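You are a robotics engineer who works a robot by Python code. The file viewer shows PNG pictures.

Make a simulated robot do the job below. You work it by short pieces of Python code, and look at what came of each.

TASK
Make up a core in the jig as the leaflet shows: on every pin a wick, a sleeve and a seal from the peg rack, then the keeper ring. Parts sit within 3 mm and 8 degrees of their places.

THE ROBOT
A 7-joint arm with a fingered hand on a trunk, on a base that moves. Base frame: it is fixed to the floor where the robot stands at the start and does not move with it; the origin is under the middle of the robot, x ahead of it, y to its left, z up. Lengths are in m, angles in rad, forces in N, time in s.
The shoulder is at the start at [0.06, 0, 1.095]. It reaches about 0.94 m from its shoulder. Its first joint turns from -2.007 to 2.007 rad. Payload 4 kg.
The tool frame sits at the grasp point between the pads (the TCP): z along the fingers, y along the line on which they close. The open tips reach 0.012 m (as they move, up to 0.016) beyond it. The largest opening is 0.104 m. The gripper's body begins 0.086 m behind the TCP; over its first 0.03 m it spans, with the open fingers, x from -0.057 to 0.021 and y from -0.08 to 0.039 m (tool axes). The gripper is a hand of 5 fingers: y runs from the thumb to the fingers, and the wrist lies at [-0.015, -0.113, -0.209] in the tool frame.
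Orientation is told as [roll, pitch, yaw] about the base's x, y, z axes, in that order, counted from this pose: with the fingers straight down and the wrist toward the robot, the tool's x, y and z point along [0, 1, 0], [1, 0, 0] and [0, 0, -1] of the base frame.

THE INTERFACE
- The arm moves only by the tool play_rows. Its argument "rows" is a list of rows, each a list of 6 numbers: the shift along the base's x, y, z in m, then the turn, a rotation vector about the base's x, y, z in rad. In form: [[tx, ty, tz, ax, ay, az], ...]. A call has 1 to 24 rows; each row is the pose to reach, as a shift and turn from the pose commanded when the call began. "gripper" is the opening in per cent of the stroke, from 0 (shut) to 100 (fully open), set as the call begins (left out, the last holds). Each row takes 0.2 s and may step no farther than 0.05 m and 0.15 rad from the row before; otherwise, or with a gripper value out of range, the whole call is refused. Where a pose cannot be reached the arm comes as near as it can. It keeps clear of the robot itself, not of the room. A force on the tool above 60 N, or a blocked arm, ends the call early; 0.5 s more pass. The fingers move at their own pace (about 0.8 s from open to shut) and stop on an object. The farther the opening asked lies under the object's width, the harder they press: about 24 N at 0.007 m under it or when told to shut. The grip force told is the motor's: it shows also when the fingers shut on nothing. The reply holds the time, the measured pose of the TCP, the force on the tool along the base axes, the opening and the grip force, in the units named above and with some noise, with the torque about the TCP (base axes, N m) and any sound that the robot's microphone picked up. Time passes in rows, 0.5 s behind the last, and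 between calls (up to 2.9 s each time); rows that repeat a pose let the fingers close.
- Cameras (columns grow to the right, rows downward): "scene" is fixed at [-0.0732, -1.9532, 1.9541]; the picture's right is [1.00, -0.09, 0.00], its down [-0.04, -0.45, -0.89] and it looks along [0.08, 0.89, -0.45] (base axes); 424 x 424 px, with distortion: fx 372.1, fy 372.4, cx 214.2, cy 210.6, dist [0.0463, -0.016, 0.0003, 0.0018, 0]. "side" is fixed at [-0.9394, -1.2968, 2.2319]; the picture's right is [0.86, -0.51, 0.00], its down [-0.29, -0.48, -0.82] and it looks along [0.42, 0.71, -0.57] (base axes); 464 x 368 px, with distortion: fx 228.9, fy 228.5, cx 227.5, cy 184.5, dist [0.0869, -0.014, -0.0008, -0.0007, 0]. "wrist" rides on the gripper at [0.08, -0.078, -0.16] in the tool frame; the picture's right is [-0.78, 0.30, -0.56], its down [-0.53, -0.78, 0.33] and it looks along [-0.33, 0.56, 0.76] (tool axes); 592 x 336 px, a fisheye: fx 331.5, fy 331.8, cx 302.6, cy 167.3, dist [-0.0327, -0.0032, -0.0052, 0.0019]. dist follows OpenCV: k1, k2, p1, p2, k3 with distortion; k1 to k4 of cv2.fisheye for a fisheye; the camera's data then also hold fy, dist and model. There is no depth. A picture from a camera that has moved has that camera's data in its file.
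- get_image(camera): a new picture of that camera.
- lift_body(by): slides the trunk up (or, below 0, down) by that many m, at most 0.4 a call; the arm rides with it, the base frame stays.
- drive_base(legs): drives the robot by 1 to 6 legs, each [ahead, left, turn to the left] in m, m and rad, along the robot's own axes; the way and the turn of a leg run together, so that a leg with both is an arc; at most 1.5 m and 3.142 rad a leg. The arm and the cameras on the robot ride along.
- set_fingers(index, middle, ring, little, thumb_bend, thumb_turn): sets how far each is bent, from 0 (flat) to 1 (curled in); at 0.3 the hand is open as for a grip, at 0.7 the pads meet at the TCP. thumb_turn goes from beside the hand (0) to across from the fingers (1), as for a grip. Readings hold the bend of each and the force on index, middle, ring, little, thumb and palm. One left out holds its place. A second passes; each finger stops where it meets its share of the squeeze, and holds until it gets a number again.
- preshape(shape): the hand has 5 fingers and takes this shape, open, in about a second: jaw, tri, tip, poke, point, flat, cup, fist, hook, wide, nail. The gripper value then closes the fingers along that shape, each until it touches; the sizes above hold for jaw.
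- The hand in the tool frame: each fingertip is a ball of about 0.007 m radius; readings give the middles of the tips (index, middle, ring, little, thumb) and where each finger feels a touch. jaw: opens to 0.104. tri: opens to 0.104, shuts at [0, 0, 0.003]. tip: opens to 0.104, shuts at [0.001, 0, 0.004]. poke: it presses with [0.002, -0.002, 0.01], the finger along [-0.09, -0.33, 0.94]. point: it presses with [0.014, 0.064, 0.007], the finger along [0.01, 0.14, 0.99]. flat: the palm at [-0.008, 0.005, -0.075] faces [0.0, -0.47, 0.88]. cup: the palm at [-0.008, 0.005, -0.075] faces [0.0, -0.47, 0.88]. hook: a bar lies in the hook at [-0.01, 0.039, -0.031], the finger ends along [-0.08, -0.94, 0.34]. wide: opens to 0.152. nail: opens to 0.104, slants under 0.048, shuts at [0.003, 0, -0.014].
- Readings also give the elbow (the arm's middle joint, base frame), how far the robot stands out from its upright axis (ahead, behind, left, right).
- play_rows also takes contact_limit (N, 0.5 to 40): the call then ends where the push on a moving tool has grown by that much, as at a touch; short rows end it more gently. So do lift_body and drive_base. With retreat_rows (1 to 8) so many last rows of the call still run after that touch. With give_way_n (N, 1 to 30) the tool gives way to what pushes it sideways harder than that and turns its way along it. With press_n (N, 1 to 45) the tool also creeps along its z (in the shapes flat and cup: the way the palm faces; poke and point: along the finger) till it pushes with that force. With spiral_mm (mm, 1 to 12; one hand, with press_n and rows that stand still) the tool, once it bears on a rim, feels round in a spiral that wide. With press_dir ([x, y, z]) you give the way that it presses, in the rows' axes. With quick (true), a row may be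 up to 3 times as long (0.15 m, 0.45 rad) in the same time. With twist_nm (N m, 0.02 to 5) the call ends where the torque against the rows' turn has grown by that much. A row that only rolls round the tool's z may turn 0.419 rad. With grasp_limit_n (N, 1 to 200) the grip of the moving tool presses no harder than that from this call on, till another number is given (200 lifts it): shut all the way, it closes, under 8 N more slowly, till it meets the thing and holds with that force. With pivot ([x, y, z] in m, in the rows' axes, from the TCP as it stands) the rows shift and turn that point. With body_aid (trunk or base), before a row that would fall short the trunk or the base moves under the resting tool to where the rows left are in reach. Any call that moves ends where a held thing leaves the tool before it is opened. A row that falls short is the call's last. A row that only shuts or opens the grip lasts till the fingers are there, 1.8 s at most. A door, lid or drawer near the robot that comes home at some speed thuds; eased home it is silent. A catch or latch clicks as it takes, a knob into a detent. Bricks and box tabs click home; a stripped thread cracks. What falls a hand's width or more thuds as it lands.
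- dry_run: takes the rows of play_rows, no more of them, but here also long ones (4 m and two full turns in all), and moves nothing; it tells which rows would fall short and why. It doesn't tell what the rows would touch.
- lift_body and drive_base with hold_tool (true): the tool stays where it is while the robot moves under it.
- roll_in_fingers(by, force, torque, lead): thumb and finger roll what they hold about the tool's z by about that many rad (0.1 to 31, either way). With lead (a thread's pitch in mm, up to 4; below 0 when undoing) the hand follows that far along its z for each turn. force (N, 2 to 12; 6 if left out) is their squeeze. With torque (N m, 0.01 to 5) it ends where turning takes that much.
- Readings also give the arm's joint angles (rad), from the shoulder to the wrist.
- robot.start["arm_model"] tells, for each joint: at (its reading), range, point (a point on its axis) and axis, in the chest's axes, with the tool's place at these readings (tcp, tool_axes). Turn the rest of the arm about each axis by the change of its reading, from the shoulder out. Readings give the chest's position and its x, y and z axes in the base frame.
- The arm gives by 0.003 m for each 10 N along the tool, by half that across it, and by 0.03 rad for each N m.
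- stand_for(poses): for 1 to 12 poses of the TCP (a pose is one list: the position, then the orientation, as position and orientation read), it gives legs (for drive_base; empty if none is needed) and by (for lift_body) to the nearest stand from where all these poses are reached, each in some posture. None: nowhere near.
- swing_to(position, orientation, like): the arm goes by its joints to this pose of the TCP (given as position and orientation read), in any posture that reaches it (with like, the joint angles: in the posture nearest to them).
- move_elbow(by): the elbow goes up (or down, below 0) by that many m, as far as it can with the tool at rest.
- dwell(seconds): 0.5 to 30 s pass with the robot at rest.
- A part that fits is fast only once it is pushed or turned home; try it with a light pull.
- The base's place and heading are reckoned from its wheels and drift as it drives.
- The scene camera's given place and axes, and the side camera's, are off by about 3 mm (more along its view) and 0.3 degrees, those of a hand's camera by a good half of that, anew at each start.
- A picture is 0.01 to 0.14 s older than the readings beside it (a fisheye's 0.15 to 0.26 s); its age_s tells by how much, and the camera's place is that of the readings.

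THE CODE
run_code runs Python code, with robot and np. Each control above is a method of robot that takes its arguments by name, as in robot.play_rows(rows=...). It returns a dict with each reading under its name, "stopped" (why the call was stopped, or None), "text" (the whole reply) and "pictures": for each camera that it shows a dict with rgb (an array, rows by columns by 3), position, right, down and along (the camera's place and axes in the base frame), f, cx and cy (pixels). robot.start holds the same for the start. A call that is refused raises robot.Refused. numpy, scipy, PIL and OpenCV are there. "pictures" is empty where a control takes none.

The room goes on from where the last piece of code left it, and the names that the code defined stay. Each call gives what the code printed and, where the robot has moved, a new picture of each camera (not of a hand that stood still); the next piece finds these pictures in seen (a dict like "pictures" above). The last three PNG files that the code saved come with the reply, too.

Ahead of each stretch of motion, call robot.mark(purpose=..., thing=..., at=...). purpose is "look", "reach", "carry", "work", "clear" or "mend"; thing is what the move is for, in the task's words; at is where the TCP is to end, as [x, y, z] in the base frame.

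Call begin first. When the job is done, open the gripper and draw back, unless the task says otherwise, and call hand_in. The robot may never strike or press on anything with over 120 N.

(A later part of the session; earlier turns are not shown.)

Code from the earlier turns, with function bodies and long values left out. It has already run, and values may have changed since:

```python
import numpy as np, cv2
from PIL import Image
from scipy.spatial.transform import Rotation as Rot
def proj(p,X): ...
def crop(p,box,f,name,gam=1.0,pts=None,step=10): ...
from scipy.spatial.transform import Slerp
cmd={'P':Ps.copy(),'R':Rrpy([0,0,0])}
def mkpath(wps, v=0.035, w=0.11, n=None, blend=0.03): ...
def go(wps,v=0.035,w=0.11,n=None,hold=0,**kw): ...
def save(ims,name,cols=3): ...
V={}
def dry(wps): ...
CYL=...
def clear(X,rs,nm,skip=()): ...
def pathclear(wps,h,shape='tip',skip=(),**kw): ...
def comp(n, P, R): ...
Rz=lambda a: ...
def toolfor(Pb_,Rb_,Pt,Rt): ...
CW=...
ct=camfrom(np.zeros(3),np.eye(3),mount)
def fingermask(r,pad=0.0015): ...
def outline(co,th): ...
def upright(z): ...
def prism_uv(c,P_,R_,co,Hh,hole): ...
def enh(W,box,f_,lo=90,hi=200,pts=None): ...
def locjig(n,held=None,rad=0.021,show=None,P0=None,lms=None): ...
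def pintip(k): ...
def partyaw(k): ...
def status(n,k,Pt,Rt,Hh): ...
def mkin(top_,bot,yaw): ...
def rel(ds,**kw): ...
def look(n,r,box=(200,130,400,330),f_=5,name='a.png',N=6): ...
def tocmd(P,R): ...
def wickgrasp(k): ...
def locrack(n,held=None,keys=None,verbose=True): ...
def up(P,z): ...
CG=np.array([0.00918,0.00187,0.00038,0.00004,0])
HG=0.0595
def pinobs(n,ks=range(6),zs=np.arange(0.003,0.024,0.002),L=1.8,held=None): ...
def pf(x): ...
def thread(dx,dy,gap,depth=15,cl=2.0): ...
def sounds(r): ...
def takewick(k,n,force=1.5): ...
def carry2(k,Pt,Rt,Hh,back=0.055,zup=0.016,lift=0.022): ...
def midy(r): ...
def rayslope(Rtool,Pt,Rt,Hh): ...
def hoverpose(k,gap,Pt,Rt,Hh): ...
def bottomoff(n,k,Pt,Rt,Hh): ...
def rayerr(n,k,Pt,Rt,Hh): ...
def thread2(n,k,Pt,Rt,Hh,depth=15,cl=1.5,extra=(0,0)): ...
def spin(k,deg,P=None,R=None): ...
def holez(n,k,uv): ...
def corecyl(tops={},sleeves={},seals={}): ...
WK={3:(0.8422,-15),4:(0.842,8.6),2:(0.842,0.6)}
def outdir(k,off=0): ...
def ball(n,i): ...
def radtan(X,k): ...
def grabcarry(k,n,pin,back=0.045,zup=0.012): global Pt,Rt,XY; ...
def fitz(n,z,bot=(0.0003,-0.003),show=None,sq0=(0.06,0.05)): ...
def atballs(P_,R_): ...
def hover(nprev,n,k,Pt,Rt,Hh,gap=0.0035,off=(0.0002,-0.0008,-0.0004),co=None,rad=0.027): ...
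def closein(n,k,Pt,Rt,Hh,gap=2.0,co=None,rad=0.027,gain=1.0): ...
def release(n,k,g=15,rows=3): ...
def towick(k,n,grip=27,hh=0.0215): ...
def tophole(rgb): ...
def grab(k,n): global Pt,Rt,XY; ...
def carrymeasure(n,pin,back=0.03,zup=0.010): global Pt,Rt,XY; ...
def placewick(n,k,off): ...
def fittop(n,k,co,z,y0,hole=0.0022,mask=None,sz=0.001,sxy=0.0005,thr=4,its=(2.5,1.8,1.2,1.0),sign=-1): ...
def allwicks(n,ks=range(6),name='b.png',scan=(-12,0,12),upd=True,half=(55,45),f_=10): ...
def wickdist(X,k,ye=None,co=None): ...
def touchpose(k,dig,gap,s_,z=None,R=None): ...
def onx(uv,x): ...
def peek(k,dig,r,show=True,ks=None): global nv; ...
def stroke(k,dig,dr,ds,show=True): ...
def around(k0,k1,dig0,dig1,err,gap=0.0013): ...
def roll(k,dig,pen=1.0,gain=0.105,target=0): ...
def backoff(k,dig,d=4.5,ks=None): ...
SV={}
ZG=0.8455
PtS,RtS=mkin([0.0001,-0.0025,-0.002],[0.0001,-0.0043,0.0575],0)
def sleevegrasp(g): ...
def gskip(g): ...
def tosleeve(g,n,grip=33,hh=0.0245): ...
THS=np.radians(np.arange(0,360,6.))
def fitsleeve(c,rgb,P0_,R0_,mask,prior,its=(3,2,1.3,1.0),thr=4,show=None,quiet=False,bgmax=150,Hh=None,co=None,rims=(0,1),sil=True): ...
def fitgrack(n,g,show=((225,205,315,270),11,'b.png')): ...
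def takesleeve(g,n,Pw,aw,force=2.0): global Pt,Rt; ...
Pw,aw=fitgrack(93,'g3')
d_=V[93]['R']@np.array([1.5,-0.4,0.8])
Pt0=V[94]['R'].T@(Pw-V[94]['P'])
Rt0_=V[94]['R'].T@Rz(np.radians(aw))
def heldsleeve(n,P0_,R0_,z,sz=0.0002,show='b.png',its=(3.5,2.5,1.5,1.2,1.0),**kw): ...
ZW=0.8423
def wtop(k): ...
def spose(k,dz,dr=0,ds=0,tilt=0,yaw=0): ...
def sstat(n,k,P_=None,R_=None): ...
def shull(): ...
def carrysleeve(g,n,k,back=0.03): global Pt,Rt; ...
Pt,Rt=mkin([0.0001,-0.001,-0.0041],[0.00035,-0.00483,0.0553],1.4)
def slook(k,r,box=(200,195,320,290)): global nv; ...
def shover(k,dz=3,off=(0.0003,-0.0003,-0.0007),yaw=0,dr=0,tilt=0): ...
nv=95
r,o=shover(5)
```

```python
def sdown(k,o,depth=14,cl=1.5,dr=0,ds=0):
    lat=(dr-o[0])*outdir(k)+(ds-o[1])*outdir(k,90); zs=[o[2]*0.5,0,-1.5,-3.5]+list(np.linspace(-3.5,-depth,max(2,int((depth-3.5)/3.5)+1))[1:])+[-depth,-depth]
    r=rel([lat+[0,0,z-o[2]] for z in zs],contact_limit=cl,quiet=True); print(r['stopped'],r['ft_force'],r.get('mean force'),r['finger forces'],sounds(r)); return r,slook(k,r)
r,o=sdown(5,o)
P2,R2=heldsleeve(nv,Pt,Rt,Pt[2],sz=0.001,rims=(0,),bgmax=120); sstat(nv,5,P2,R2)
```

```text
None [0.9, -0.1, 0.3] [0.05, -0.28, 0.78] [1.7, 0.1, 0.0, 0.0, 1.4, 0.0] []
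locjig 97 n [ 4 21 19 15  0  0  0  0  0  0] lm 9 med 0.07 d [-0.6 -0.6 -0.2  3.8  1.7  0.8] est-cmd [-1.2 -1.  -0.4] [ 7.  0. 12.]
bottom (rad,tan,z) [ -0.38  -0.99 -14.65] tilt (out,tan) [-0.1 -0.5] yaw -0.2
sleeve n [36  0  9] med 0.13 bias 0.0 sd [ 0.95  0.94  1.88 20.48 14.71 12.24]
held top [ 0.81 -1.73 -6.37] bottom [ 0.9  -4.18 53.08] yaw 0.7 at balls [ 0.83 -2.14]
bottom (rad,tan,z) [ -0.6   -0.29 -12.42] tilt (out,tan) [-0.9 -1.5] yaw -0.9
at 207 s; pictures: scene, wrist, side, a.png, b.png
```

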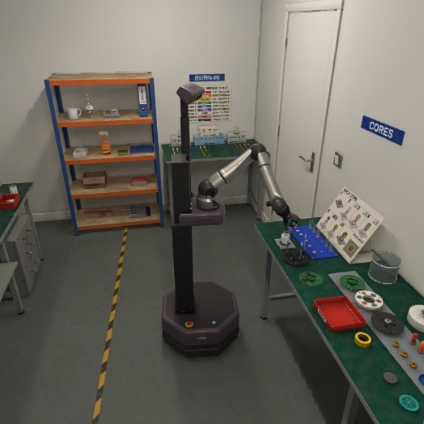

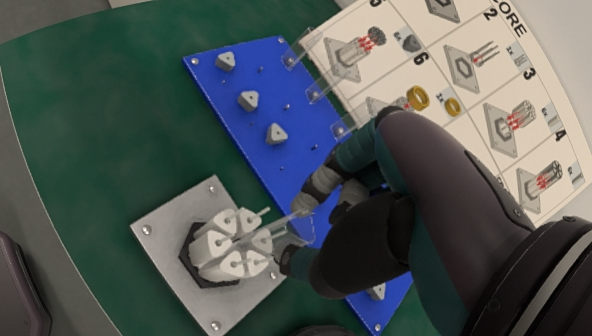

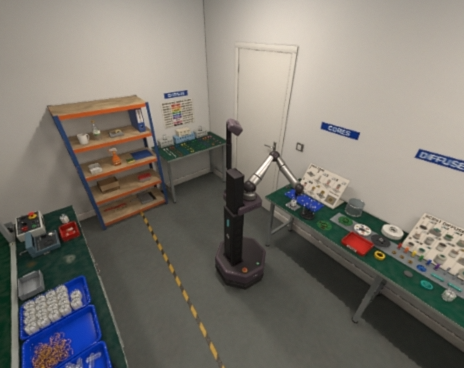

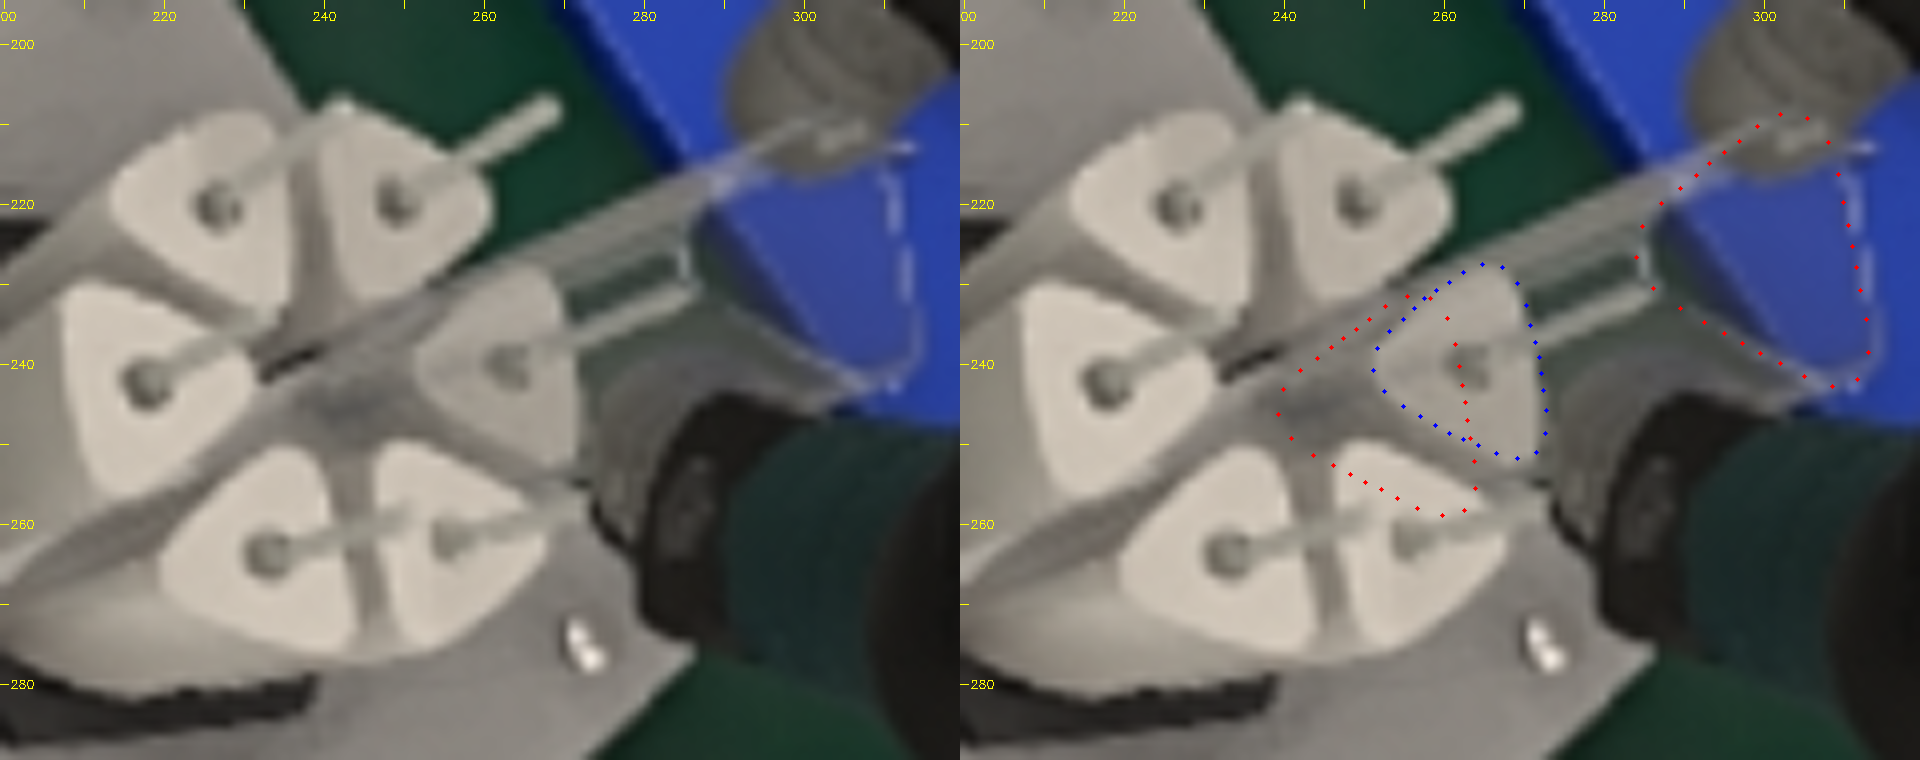

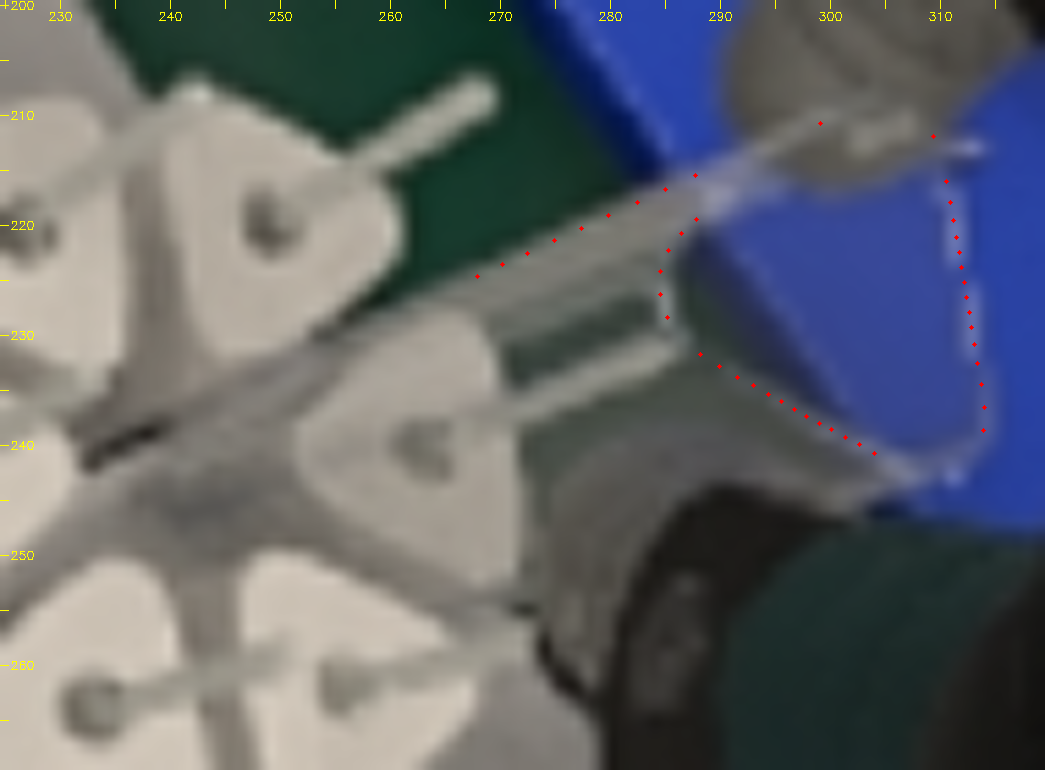

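```python
robot.mark(purpose='clear',thing='sleeve',at=[float(x) for x in cmd['P']])
r=rel([(0,0,0)]*2,gripper=33,quiet=True); print(sounds(r)); nv+=1; look(nv,r,box=(200,195,320,290),f_=9,N=8); locjig(nv,rad=0.028); _=allwicks(nv,[0,4,5],upd=False,scan=(-6,0,6),name=None)
Image.fromarray(enh(V[nv]['W'],(215,205,305,275),12,20,200)).save('b.png')
```

```text
[]
locjig 98 n [ 4 21 19 13  0  0  1  0  0  0] lm 8 med 0.08 d [-0.7 -0.7 -0.6  3.2  1.1  0.2] est-cmd [-1.4 -0.6 -0.9] [ 6.  0. 12.]
wick 0 yaw -0.8 +- 0.7 d [-0.  -0.3 -0.3] n 51 med 0.10
wick 4 yaw -0.7 +- 0.8 d [-0.2  0.1 -0. ] n 51 med 0.11
wick 5 yaw -0.4 +- 0.7 d [-0.2 -0.1 -0.3] n 53 med 0.13
at 208 s; pictures: scene, wrist, side, a.png, b.png
```

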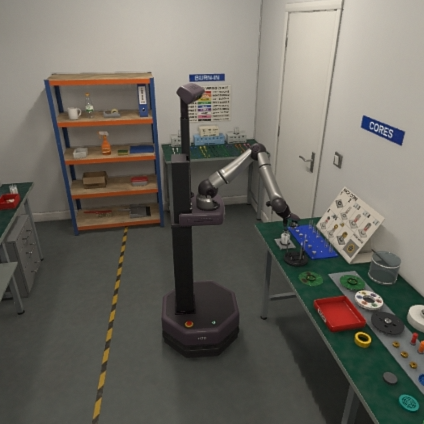

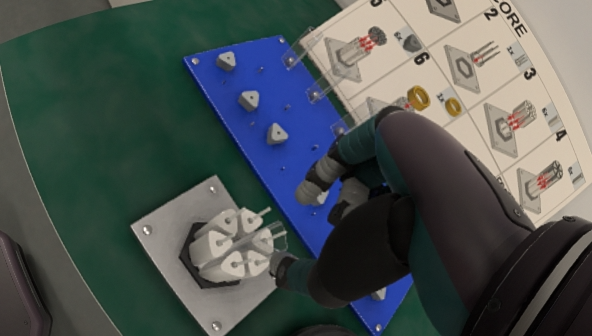

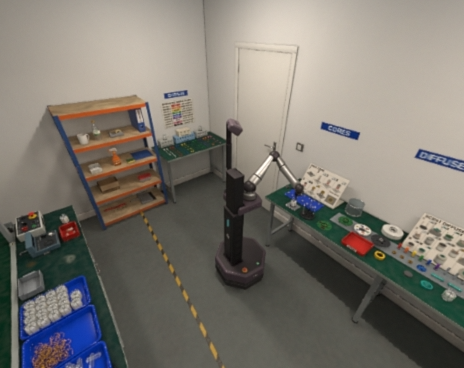

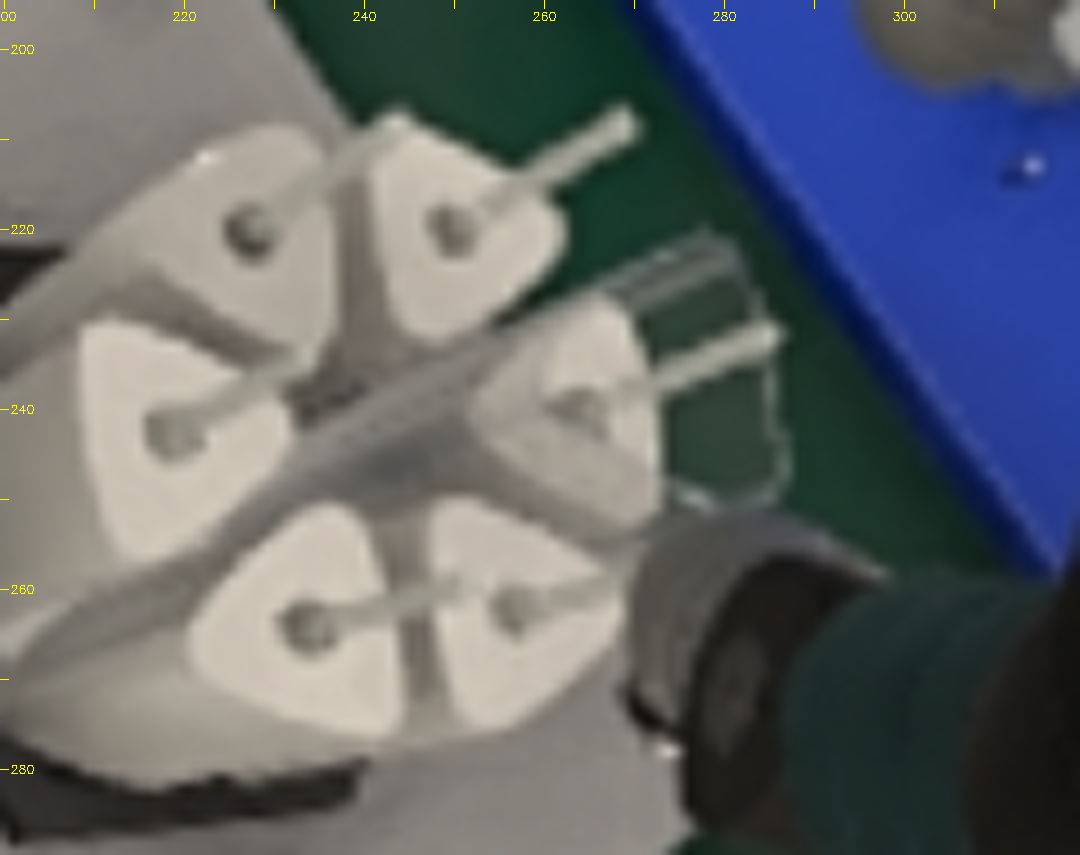

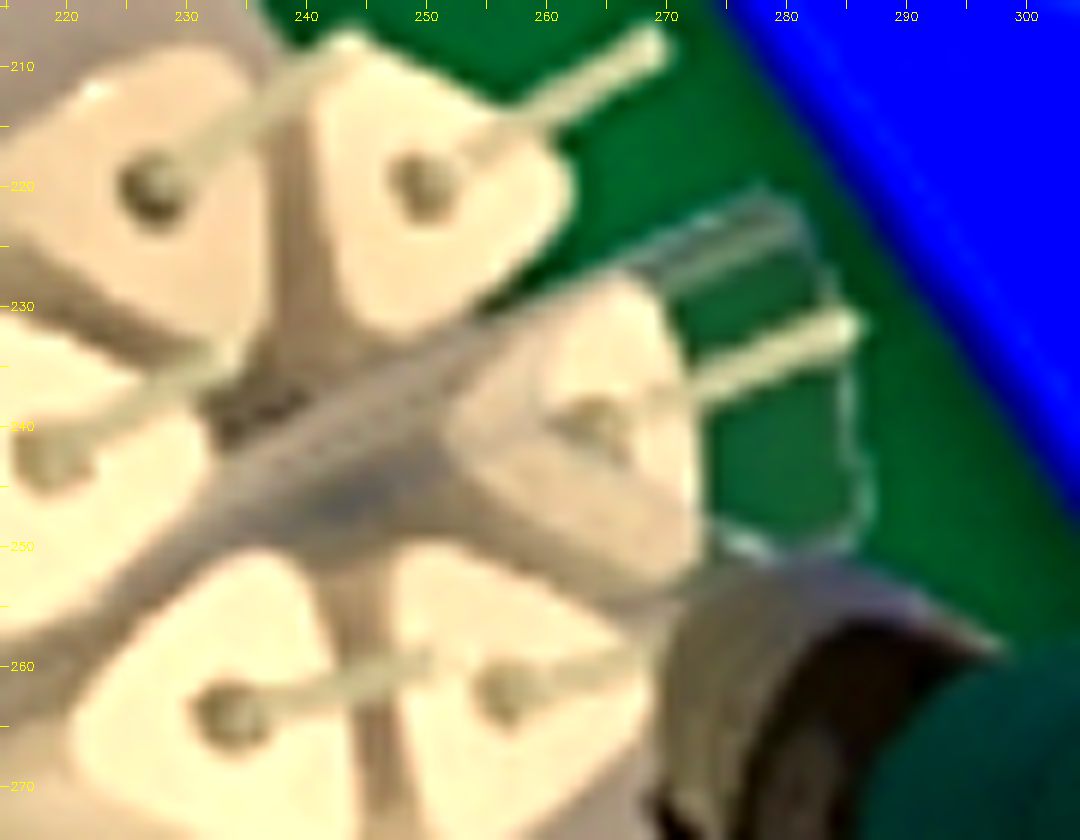

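```python
import inspect
print(PtS, SV if 'SV' in globals() else None, WK, list(CYL))
c=V[98]['c']
def fitsv(n,k,z=0.8565,y0=0,sz=0.002,show=True):
    c=V[n]['c']; pt=pintip(k)
    pr=lambda P_,R_:[R_[0,2]/0.002,R_[1,2]/0.002,(P_[2]-z)/sz,(P_[0]-pt[0])/0.0004,(P_[1]-pt[1])/0.0004]
    P0_=np.r_[pt[:2],z]; u=proj(c,P0_)[0].astype(int)
    P_,R_=fitsleeve(c,c['rgb'],P0_,Rz(np.radians(partyaw(k)+y0)),fingermask(V[n]['r'],0.001),pr,rims=(0,),sil=False,its=(3.5,2.5,1.5,1.2),show=((u[0]-45,u[1]-35,u[0]+45,u[1]+40),11,'b.png') if show else None)
    ye=(np.degrees(np.arctan2(R_[1,0],R_[0,0]))-partyaw(k)+60)%120-60
    print('sleeve',k,'z',round(P_[2],4),'off rad,tan',np.round([(P_-pt)@outdir(k)*1e3,(P_-pt)@outdir(k,90)*1e3],2),'yaw',round(ye,1)); return P_[2],ye
fitsv(98,5)
```

```text
[ 0.0001 -0.0025 -0.002 ] {} {3: (0.8423, 3.7), 4: (0.8423, -1.1), 2: (0.8423, 2.8), 0: (0.8423, 0.5), 5: (0.8423, 0.7), 1: (0.8423, -3.3)} ['post1', 'post1b', 'post2', 'post3', 'fix', 'fixin', 'table', 'jig', 's0', 's1', 's2', 's3', 's4', 's5', 'fix0', 'sock', 'g0a', 'g0b', 'g0c', 'g0', 'g1a', 'g1b', 'g1c', 'g1', 'g2a', 'g2b', 'g2c', 'g2', 'g4a', 'g4b', 'g4c', 'g4', 'g5a', 'g5b', 'g5c', 'g5', 'pin0', 'pint0', 'pin1', 'pint1', 'pin2', 'pint2', 'pin3', 'pint3', 'pin4', 'pint4', 'pin5', 'pint5', 'W3', 'W3a', 'W3b', 'W3c', 'W4', 'W4a', 'W4b', 'W4c', 'W2', 'W2a', 'W2b', 'W2c', 'W0', 'W0a', 'W0b', 'W0c', 'W5', 'W5a', 'W5b', 'W5c', 'W1', 'W1a', 'W1b', 'W1c']
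sleeve n [27  0  0] med 0.19 bias 0.0 sd [ 0.37  0.13  0.54  2.    2.   19.52]
sleeve 5 z 0.8561 off rad,tan [ 0.28 -0.73] yaw -1.6
at 208 s; pictures: b.png
```

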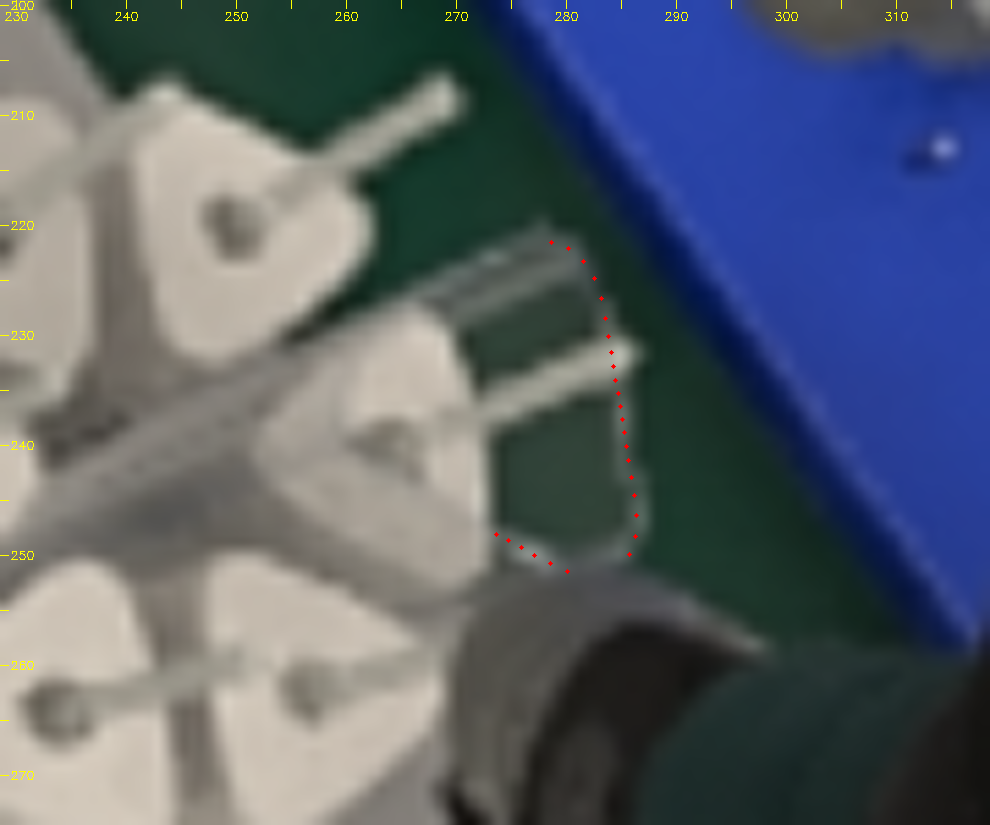

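```python
SV={5:(0.8563,-1.6)}; corecyl(WK,SV); PtS=np.array([0.0001,-0.0014,-0.002])
nv+=1; r=tosleeve('g2',nv)
Pw,aw=fitgrack(nv,'g2')
```

```text
(2.0, 'pin4', 't1', 0, 41)
every row is in reach
None tip 0.0347 [[0.0009, 0.0241, 0.0036], [-0.0075, -0.003, -0.0473], [-0.0247, -0.0065, -0.0561], [-0.0359, -0.0084, -0.0625], [-0.0006, -0.0258, 0.0035]] []
loc 99 [-0.   1.1 -1.3 -1.2  0.6  3.6] {'rBL': [0.0, 0.7], 'g0': [-0.1, -0.5], 'g1': [0.1, 0.0], 'g2': [-0.1, -0.0]} sd [0.25 0.23 0.42 2.83 2.96 2.01]
bad [] est-cmd [ 1.   3.  -1.8] [ 3.  1. 22.]
sleeve n [47 35 23] med 0.13 bias -0.35 sd [0.06 0.09 0.1  1.92 1.21 7.8 ]
g2 d [1.1  0.53] ang -15.3 was -16.1
at 211 s; pictures: scene, wrist, side, a.png, b.png
```

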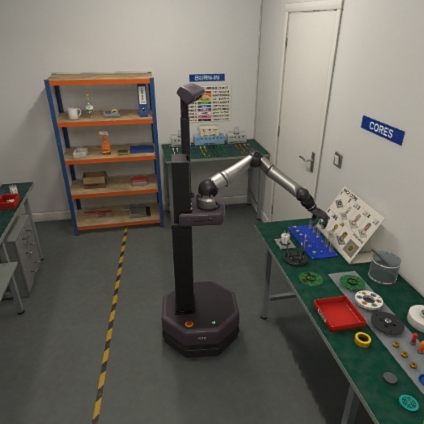

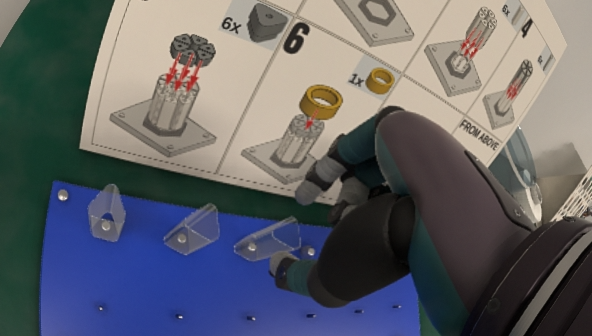

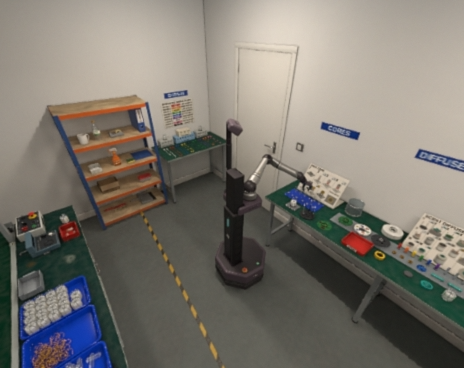

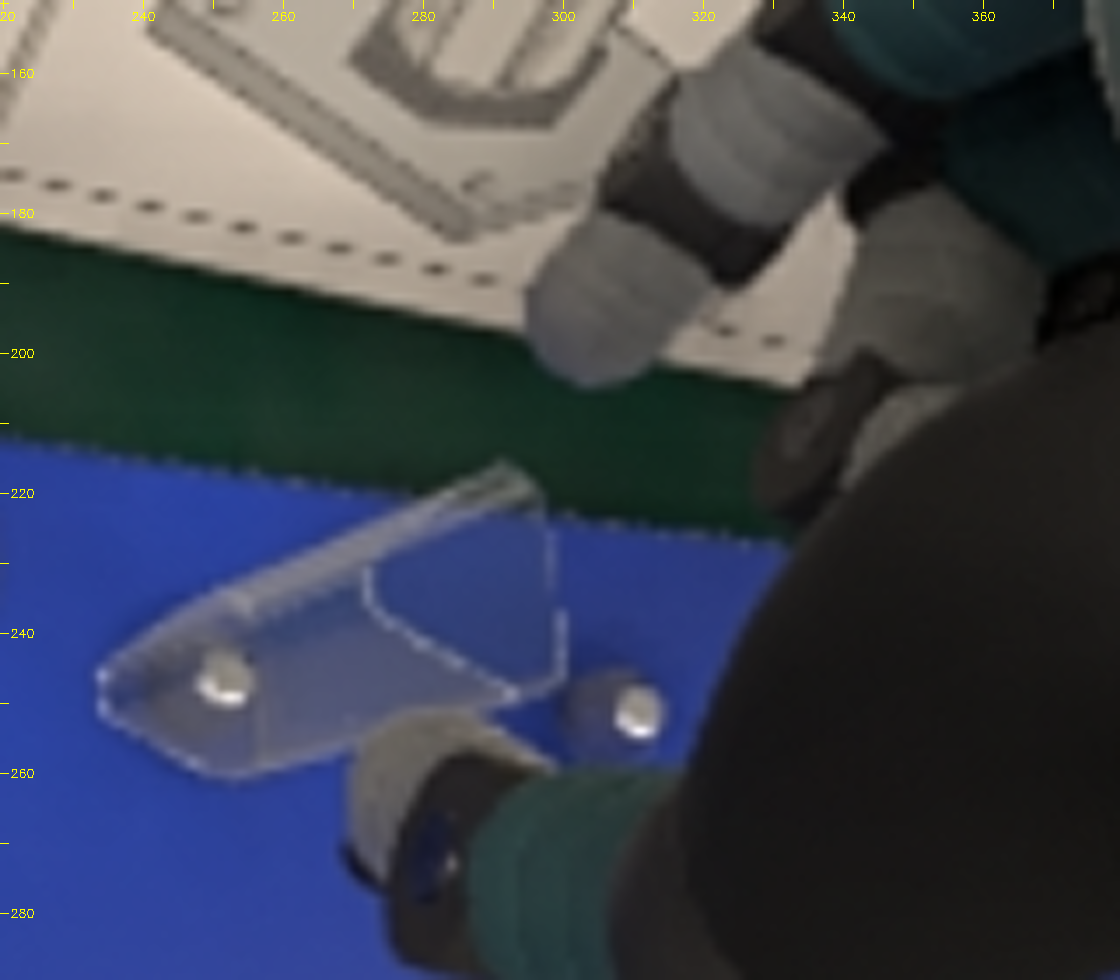

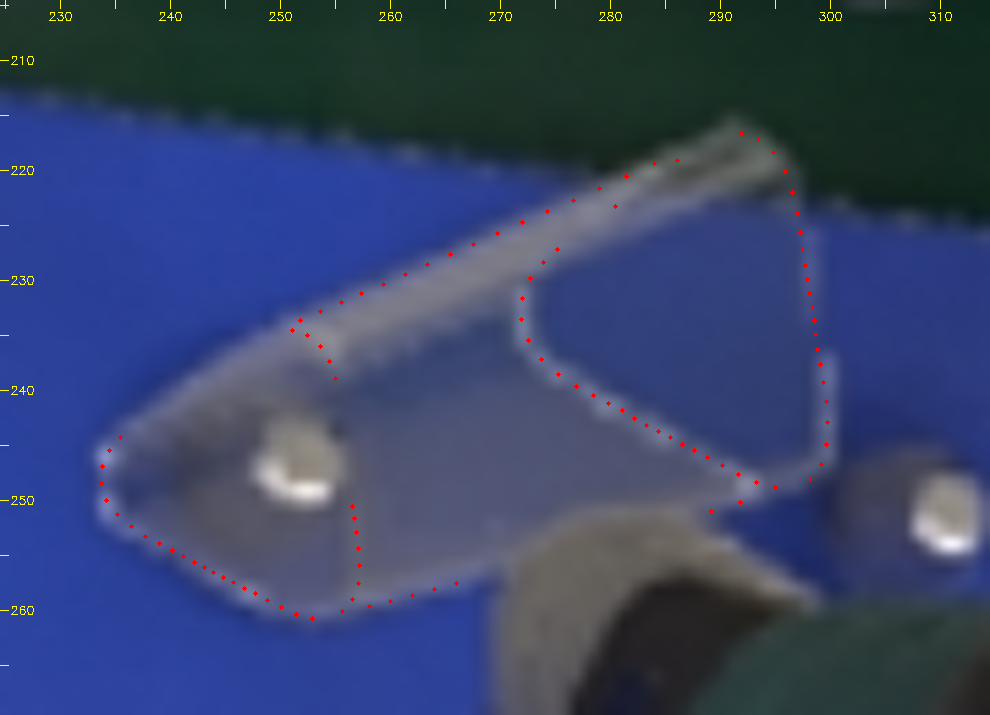

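```python
r=takesleeve('g2',nv,Pw,aw)
nv+=1; look(nv,r,name=None); locrack(nv); Pw2,aw2=fitgrack(nv,'g2')
Pt0=V[nv]['R'].T@(Pw2-V[nv]['P']); Rt0_=V[nv]['R'].T@Rz(np.radians(aw2)); print('in tool',np.round(Pt0*1e3,2),np.round(np.degrees(np.arctan2(Rt0_[0,0],Rt0_[1,0])),1),r['fingertips'][0],r['fingertips'][4])
```

```text
None [0.0, 0.0, 0.0, 0.1, 0.0, 0.0]
loc 100 [ 0.9  1.4 -1.3 -1.2  0.2  4.5] {'rBL': [-0.0, 0.5], 'g0': [-0.0, -0.7], 'g1': [0.0, 0.3], 'g2': [-0.1, -0.3]} sd [0.24 0.2  0.38 2.79 2.97 2.03]
bad [] est-cmd [ 0.9  2.3 -0.5] [ 1. -2. 19.]
sleeve n [46 40 26] med 0.19 bias -0.4 sd [0.06 0.08 0.1  1.44 1.43 8.02]
g2 d [ 0.15 -0.04] ang -14.6 was -15.318797411279357
in tool [ 0.25 -1.41 -0.93] 1.0 [0.0009, 0.0241, 0.0036] [-0.0006, -0.0258, 0.0035]
at 212 s; pictures: scene, wrist, side, b.png
```

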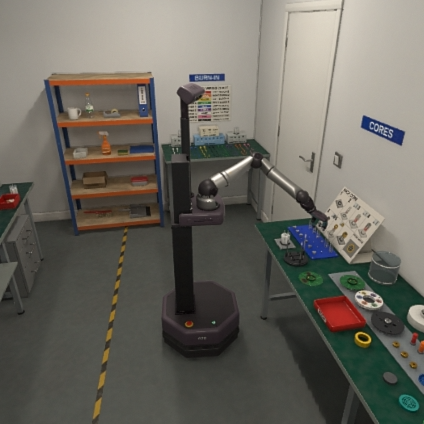

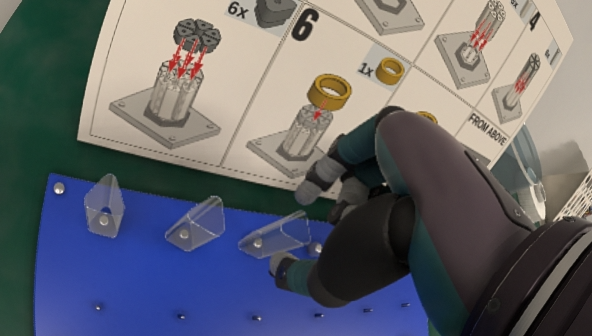

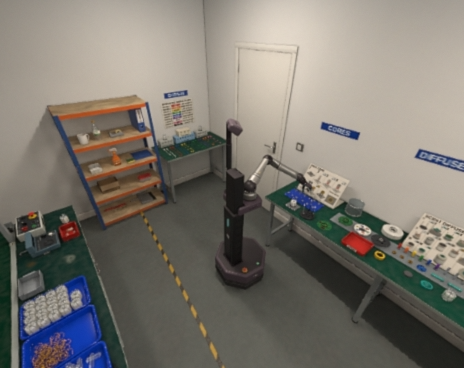

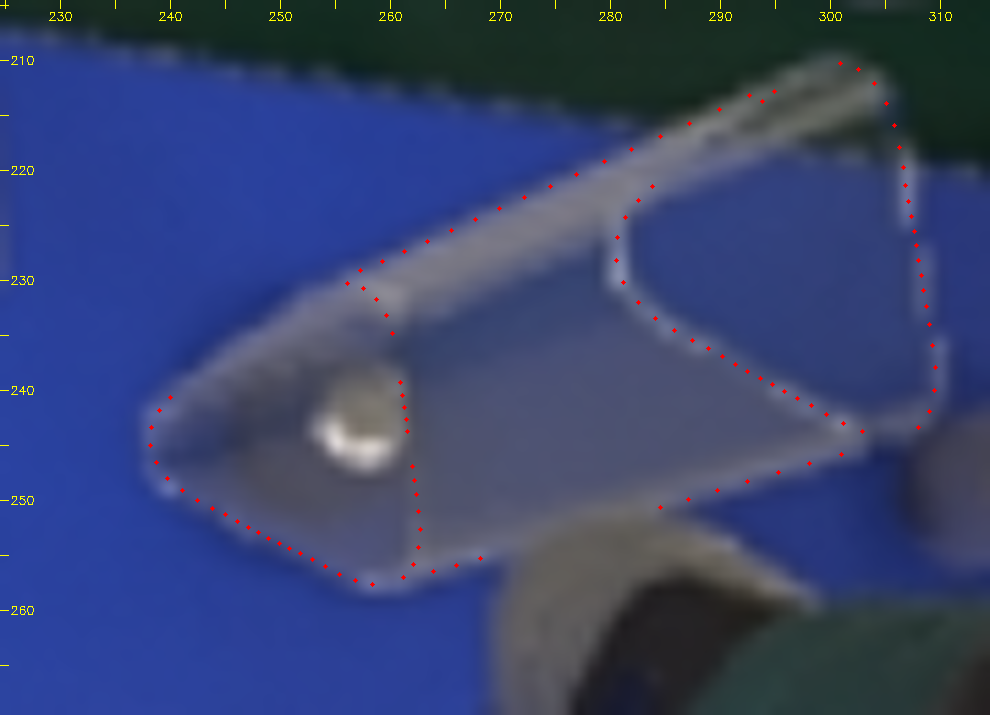

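```python
def closesleeve(Pw,aw,d=(0,0,0),force=2.0):
    global nv,Pt,Rt
    r=rel([d]*2,gripper=0,grasp_limit_n=force,quiet=True); print(r['stopped'],r['opening'],r['finger forces'],r['fingertips'][0],r['fingertips'][4],sounds(r))
    nv+=1; look(nv,r,name=None); locrack(nv); Pt0=V[nv]['R'].T@(Pw-V[nv]['P']); Rt0_=V[nv]['R'].T@Rz(np.radians(aw)); print('before',np.round(Pt0*1e3,2))
    Pt,Rt=heldsleeve(nv,Pt0,Rt0_,Pt0[2]); return r
r=closesleeve(Pw2,aw2,(0,0,-0.8))
```

```text
None 0.0184 [1.7, 0.0, 0.1, 0.0, 1.7, 0.1] [0.001, 0.0127, 0.0042] [0.0002, -0.0182, 0.0034] []
loc 101 [ 1.1  0.5 -1.7 -2.3 -0.   5.8] {'rBL': [0.1, 0.4], 'g0': [-0.1, -0.6], 'g1': [0.0, 0.5], 'g2': [-0.0, -0.5]} sd [0.28 0.2  0.38 2.94 2.97 2.24]
bad [] est-cmd [ 0.8  2.2 -2. ] [-0. -2. 19.]
before [ 0.43 -1.31 -3.25]
sleeve n [42 49 16] med 0.16 bias -0.45 sd [0.12 0.11 0.2  1.53 1.62 8.32]
held top [ 0.62 -4.04 -3.18] bottom [ 0.28 -2.95 56.31] yaw 2.9 at balls [ 0.58 -3.92]
at 213 s; pictures: scene, wrist, side, b.png
```

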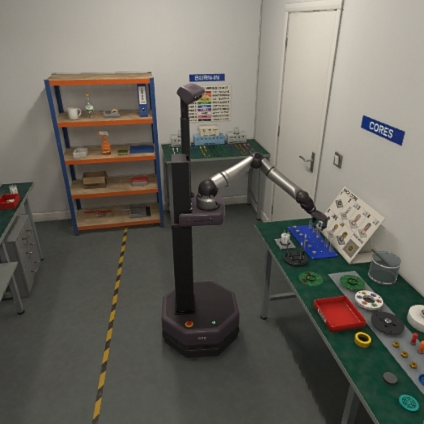

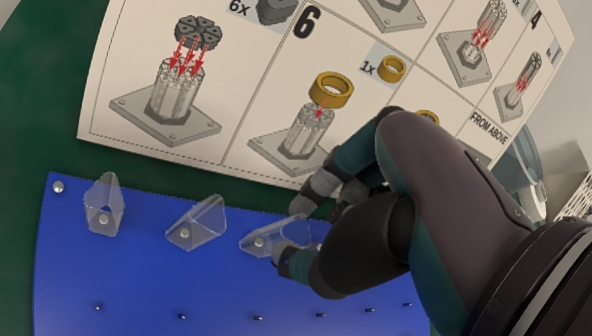

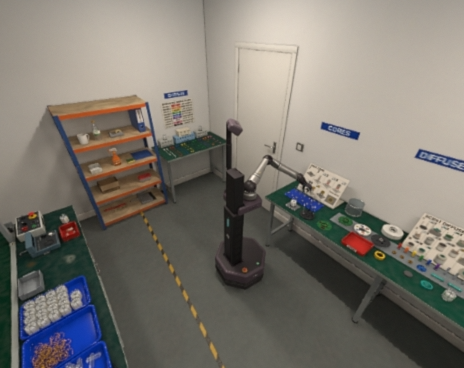

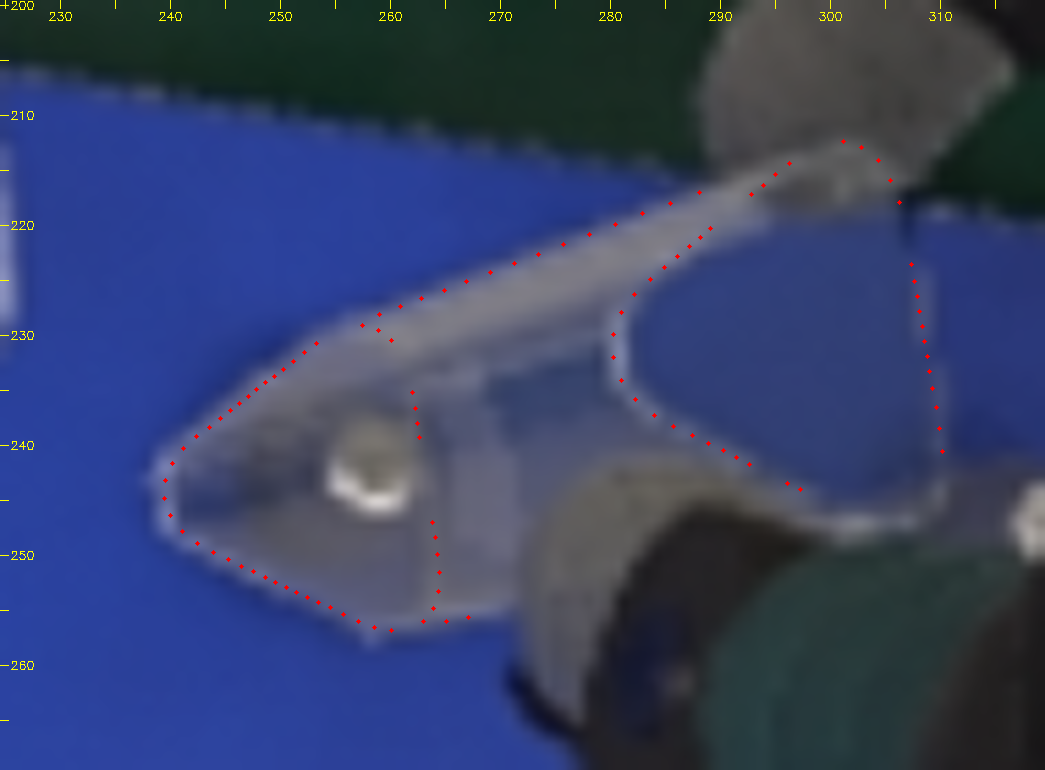

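```python
r=carrysleeve('g2',nv,4); nv+=1
```

```text
(33.2, 'g1c', 't1', 0, 40)
sleeve clearance (14.1, 'pin5', 'sl')
every row is in reach
None 0.0184 [1.5, 0.0, 0.0, 0.0, 1.6, 0.1] [] [0.001, 0.0127, 0.0042] [0.0002, -0.0182, 0.0034]
locjig 102 n [17 19  5  0  0  0  0  0  0  0] lm 14 med 0.16 d [ 2.3  0.3  0.2  1.6 -0.9  2.4] est-cmd [2.4 0.6 0.2] [ 4. -2. 18.]
sleeve n [45 40 15] med 0.17 bias -0.31 sd [0.13 0.12 0.23 1.79 1.54 9.01]
held top [ 0.33 -3.46 -3.3 ] bottom [ 0.07 -2.55 56.2 ] yaw 2.7 at balls [ 0.3  -3.35]
bottom (rad,tan,z) [-5.81 32.87 38.31] tilt (out,tan) [ 0.1 -0.2] yaw 0.0
at 216 s; pictures: scene, wrist, side, a.png, b.png
```

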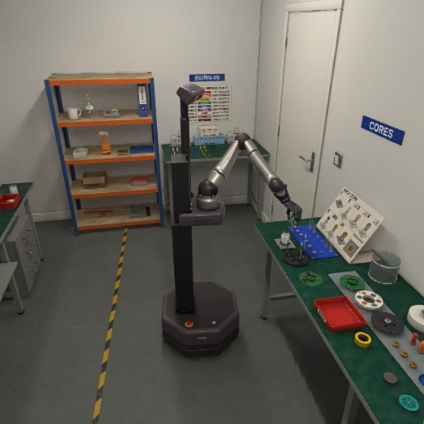

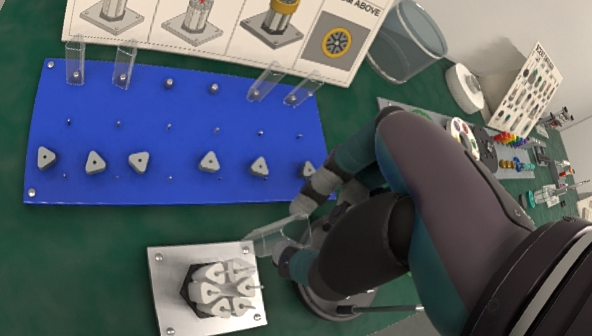

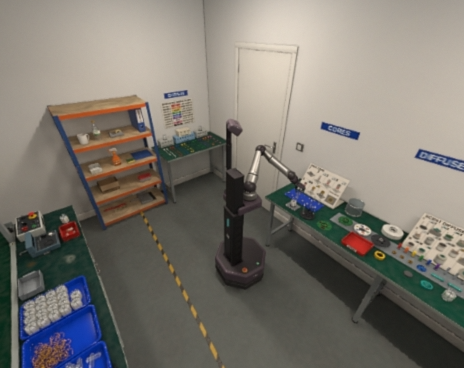

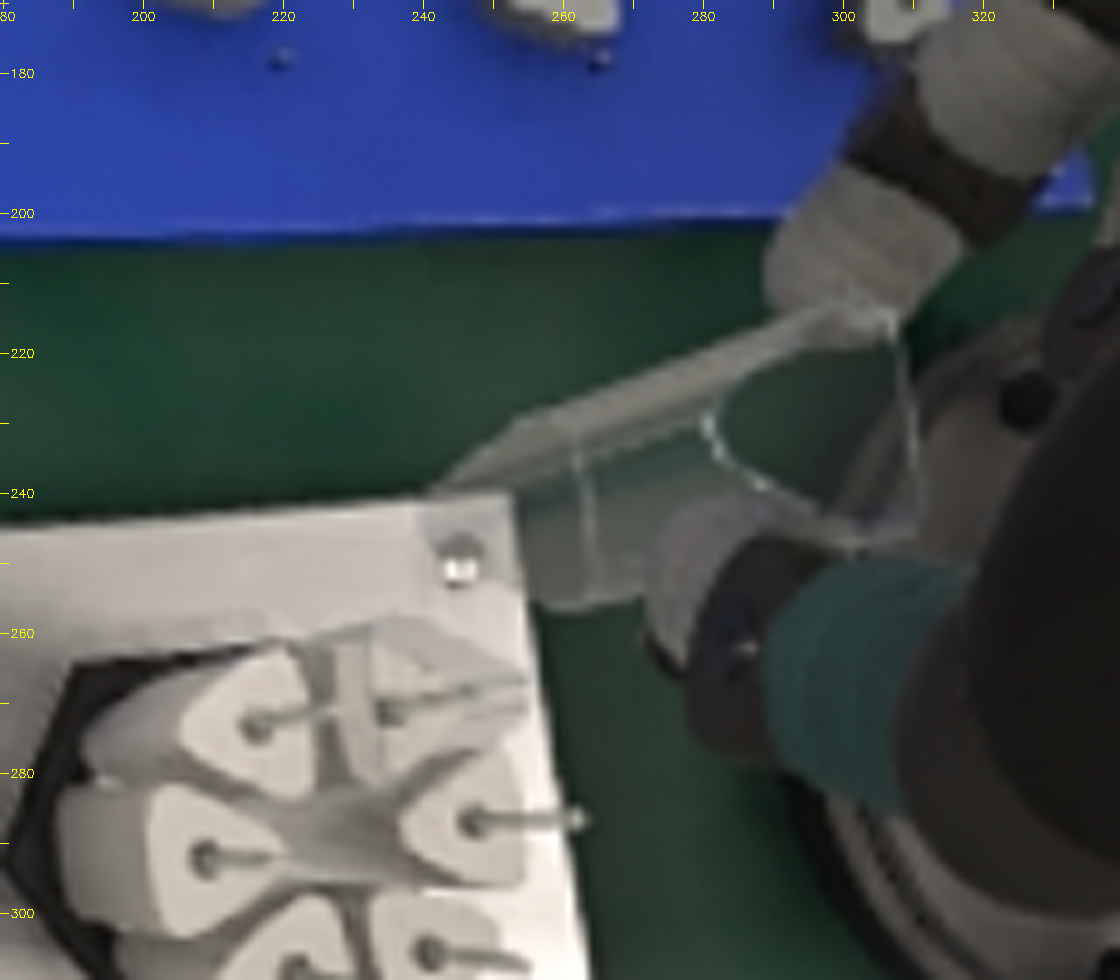

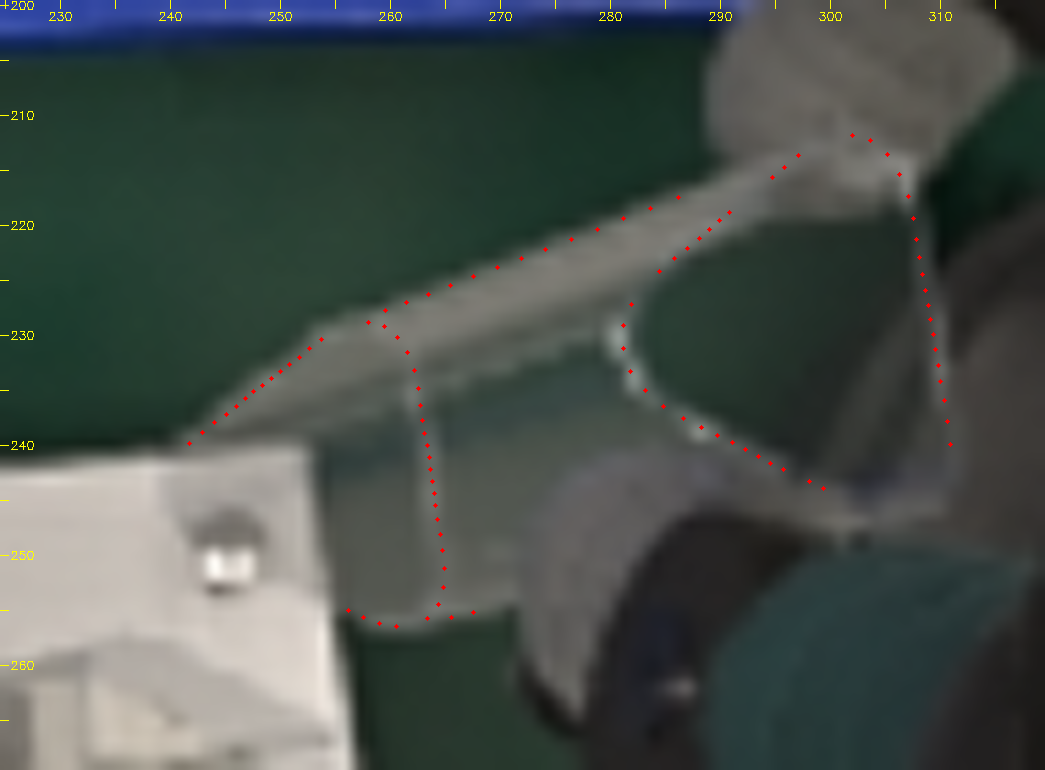

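```python
def shover(k,dz=3,off=(0.0003,-0.0003,-0.0007),yaw=0,dr=0,ds=0,tilt=0,dr1=None,ds1=None,cl=None):
    dr1=dr if dr1 is None else dr1; ds1=ds if ds1 is None else ds1
    Pp,Rp=spose(k,dz,dr,ds,tilt,yaw); Rc=comp(nv,Pp,Rp)[1]; Pp=Pp+off; P1=spose(k,31,dr1,ds1,tilt,yaw)[0]+off; P2=spose(k,11,dr1,ds1,tilt,yaw)[0]+off
    r=go([(P1+0.15*(cmd['P']-P1)*[1,1,0]+[0,0,0.004],Rc),(P1-[0,0,0.004],Rc),(P2,Rc),(Pp,Rc)],v=0.009,hold=2,quiet=True); print(r['stopped'],r['ft_force'],r['finger forces'],sounds(r)); return r,slook(k,r)
r,o=shover(4,dz=3,dr=0.3,ds=-0.3,dr1=1.5,ds1=-2.2)
```

```text
None [0.6, 0.1, -0.7] [1.5, 0.0, 0.0, 0.0, 1.6, 0.0] []
locjig 103 n [13 21 21  3  0  0  0  0  0  0] lm 15 med 0.16 d [-1.1  0.2  0.8 -0.2  1.   2.5] est-cmd [-0.9 -0.  -0. ] [ 3. -2. 18.]
bottom (rad,tan,z) [ 0.55 -0.93  2.29] tilt (out,tan) [-0.  0.] yaw -0.0
at 218 s; pictures: scene, wrist, side, a.png
```

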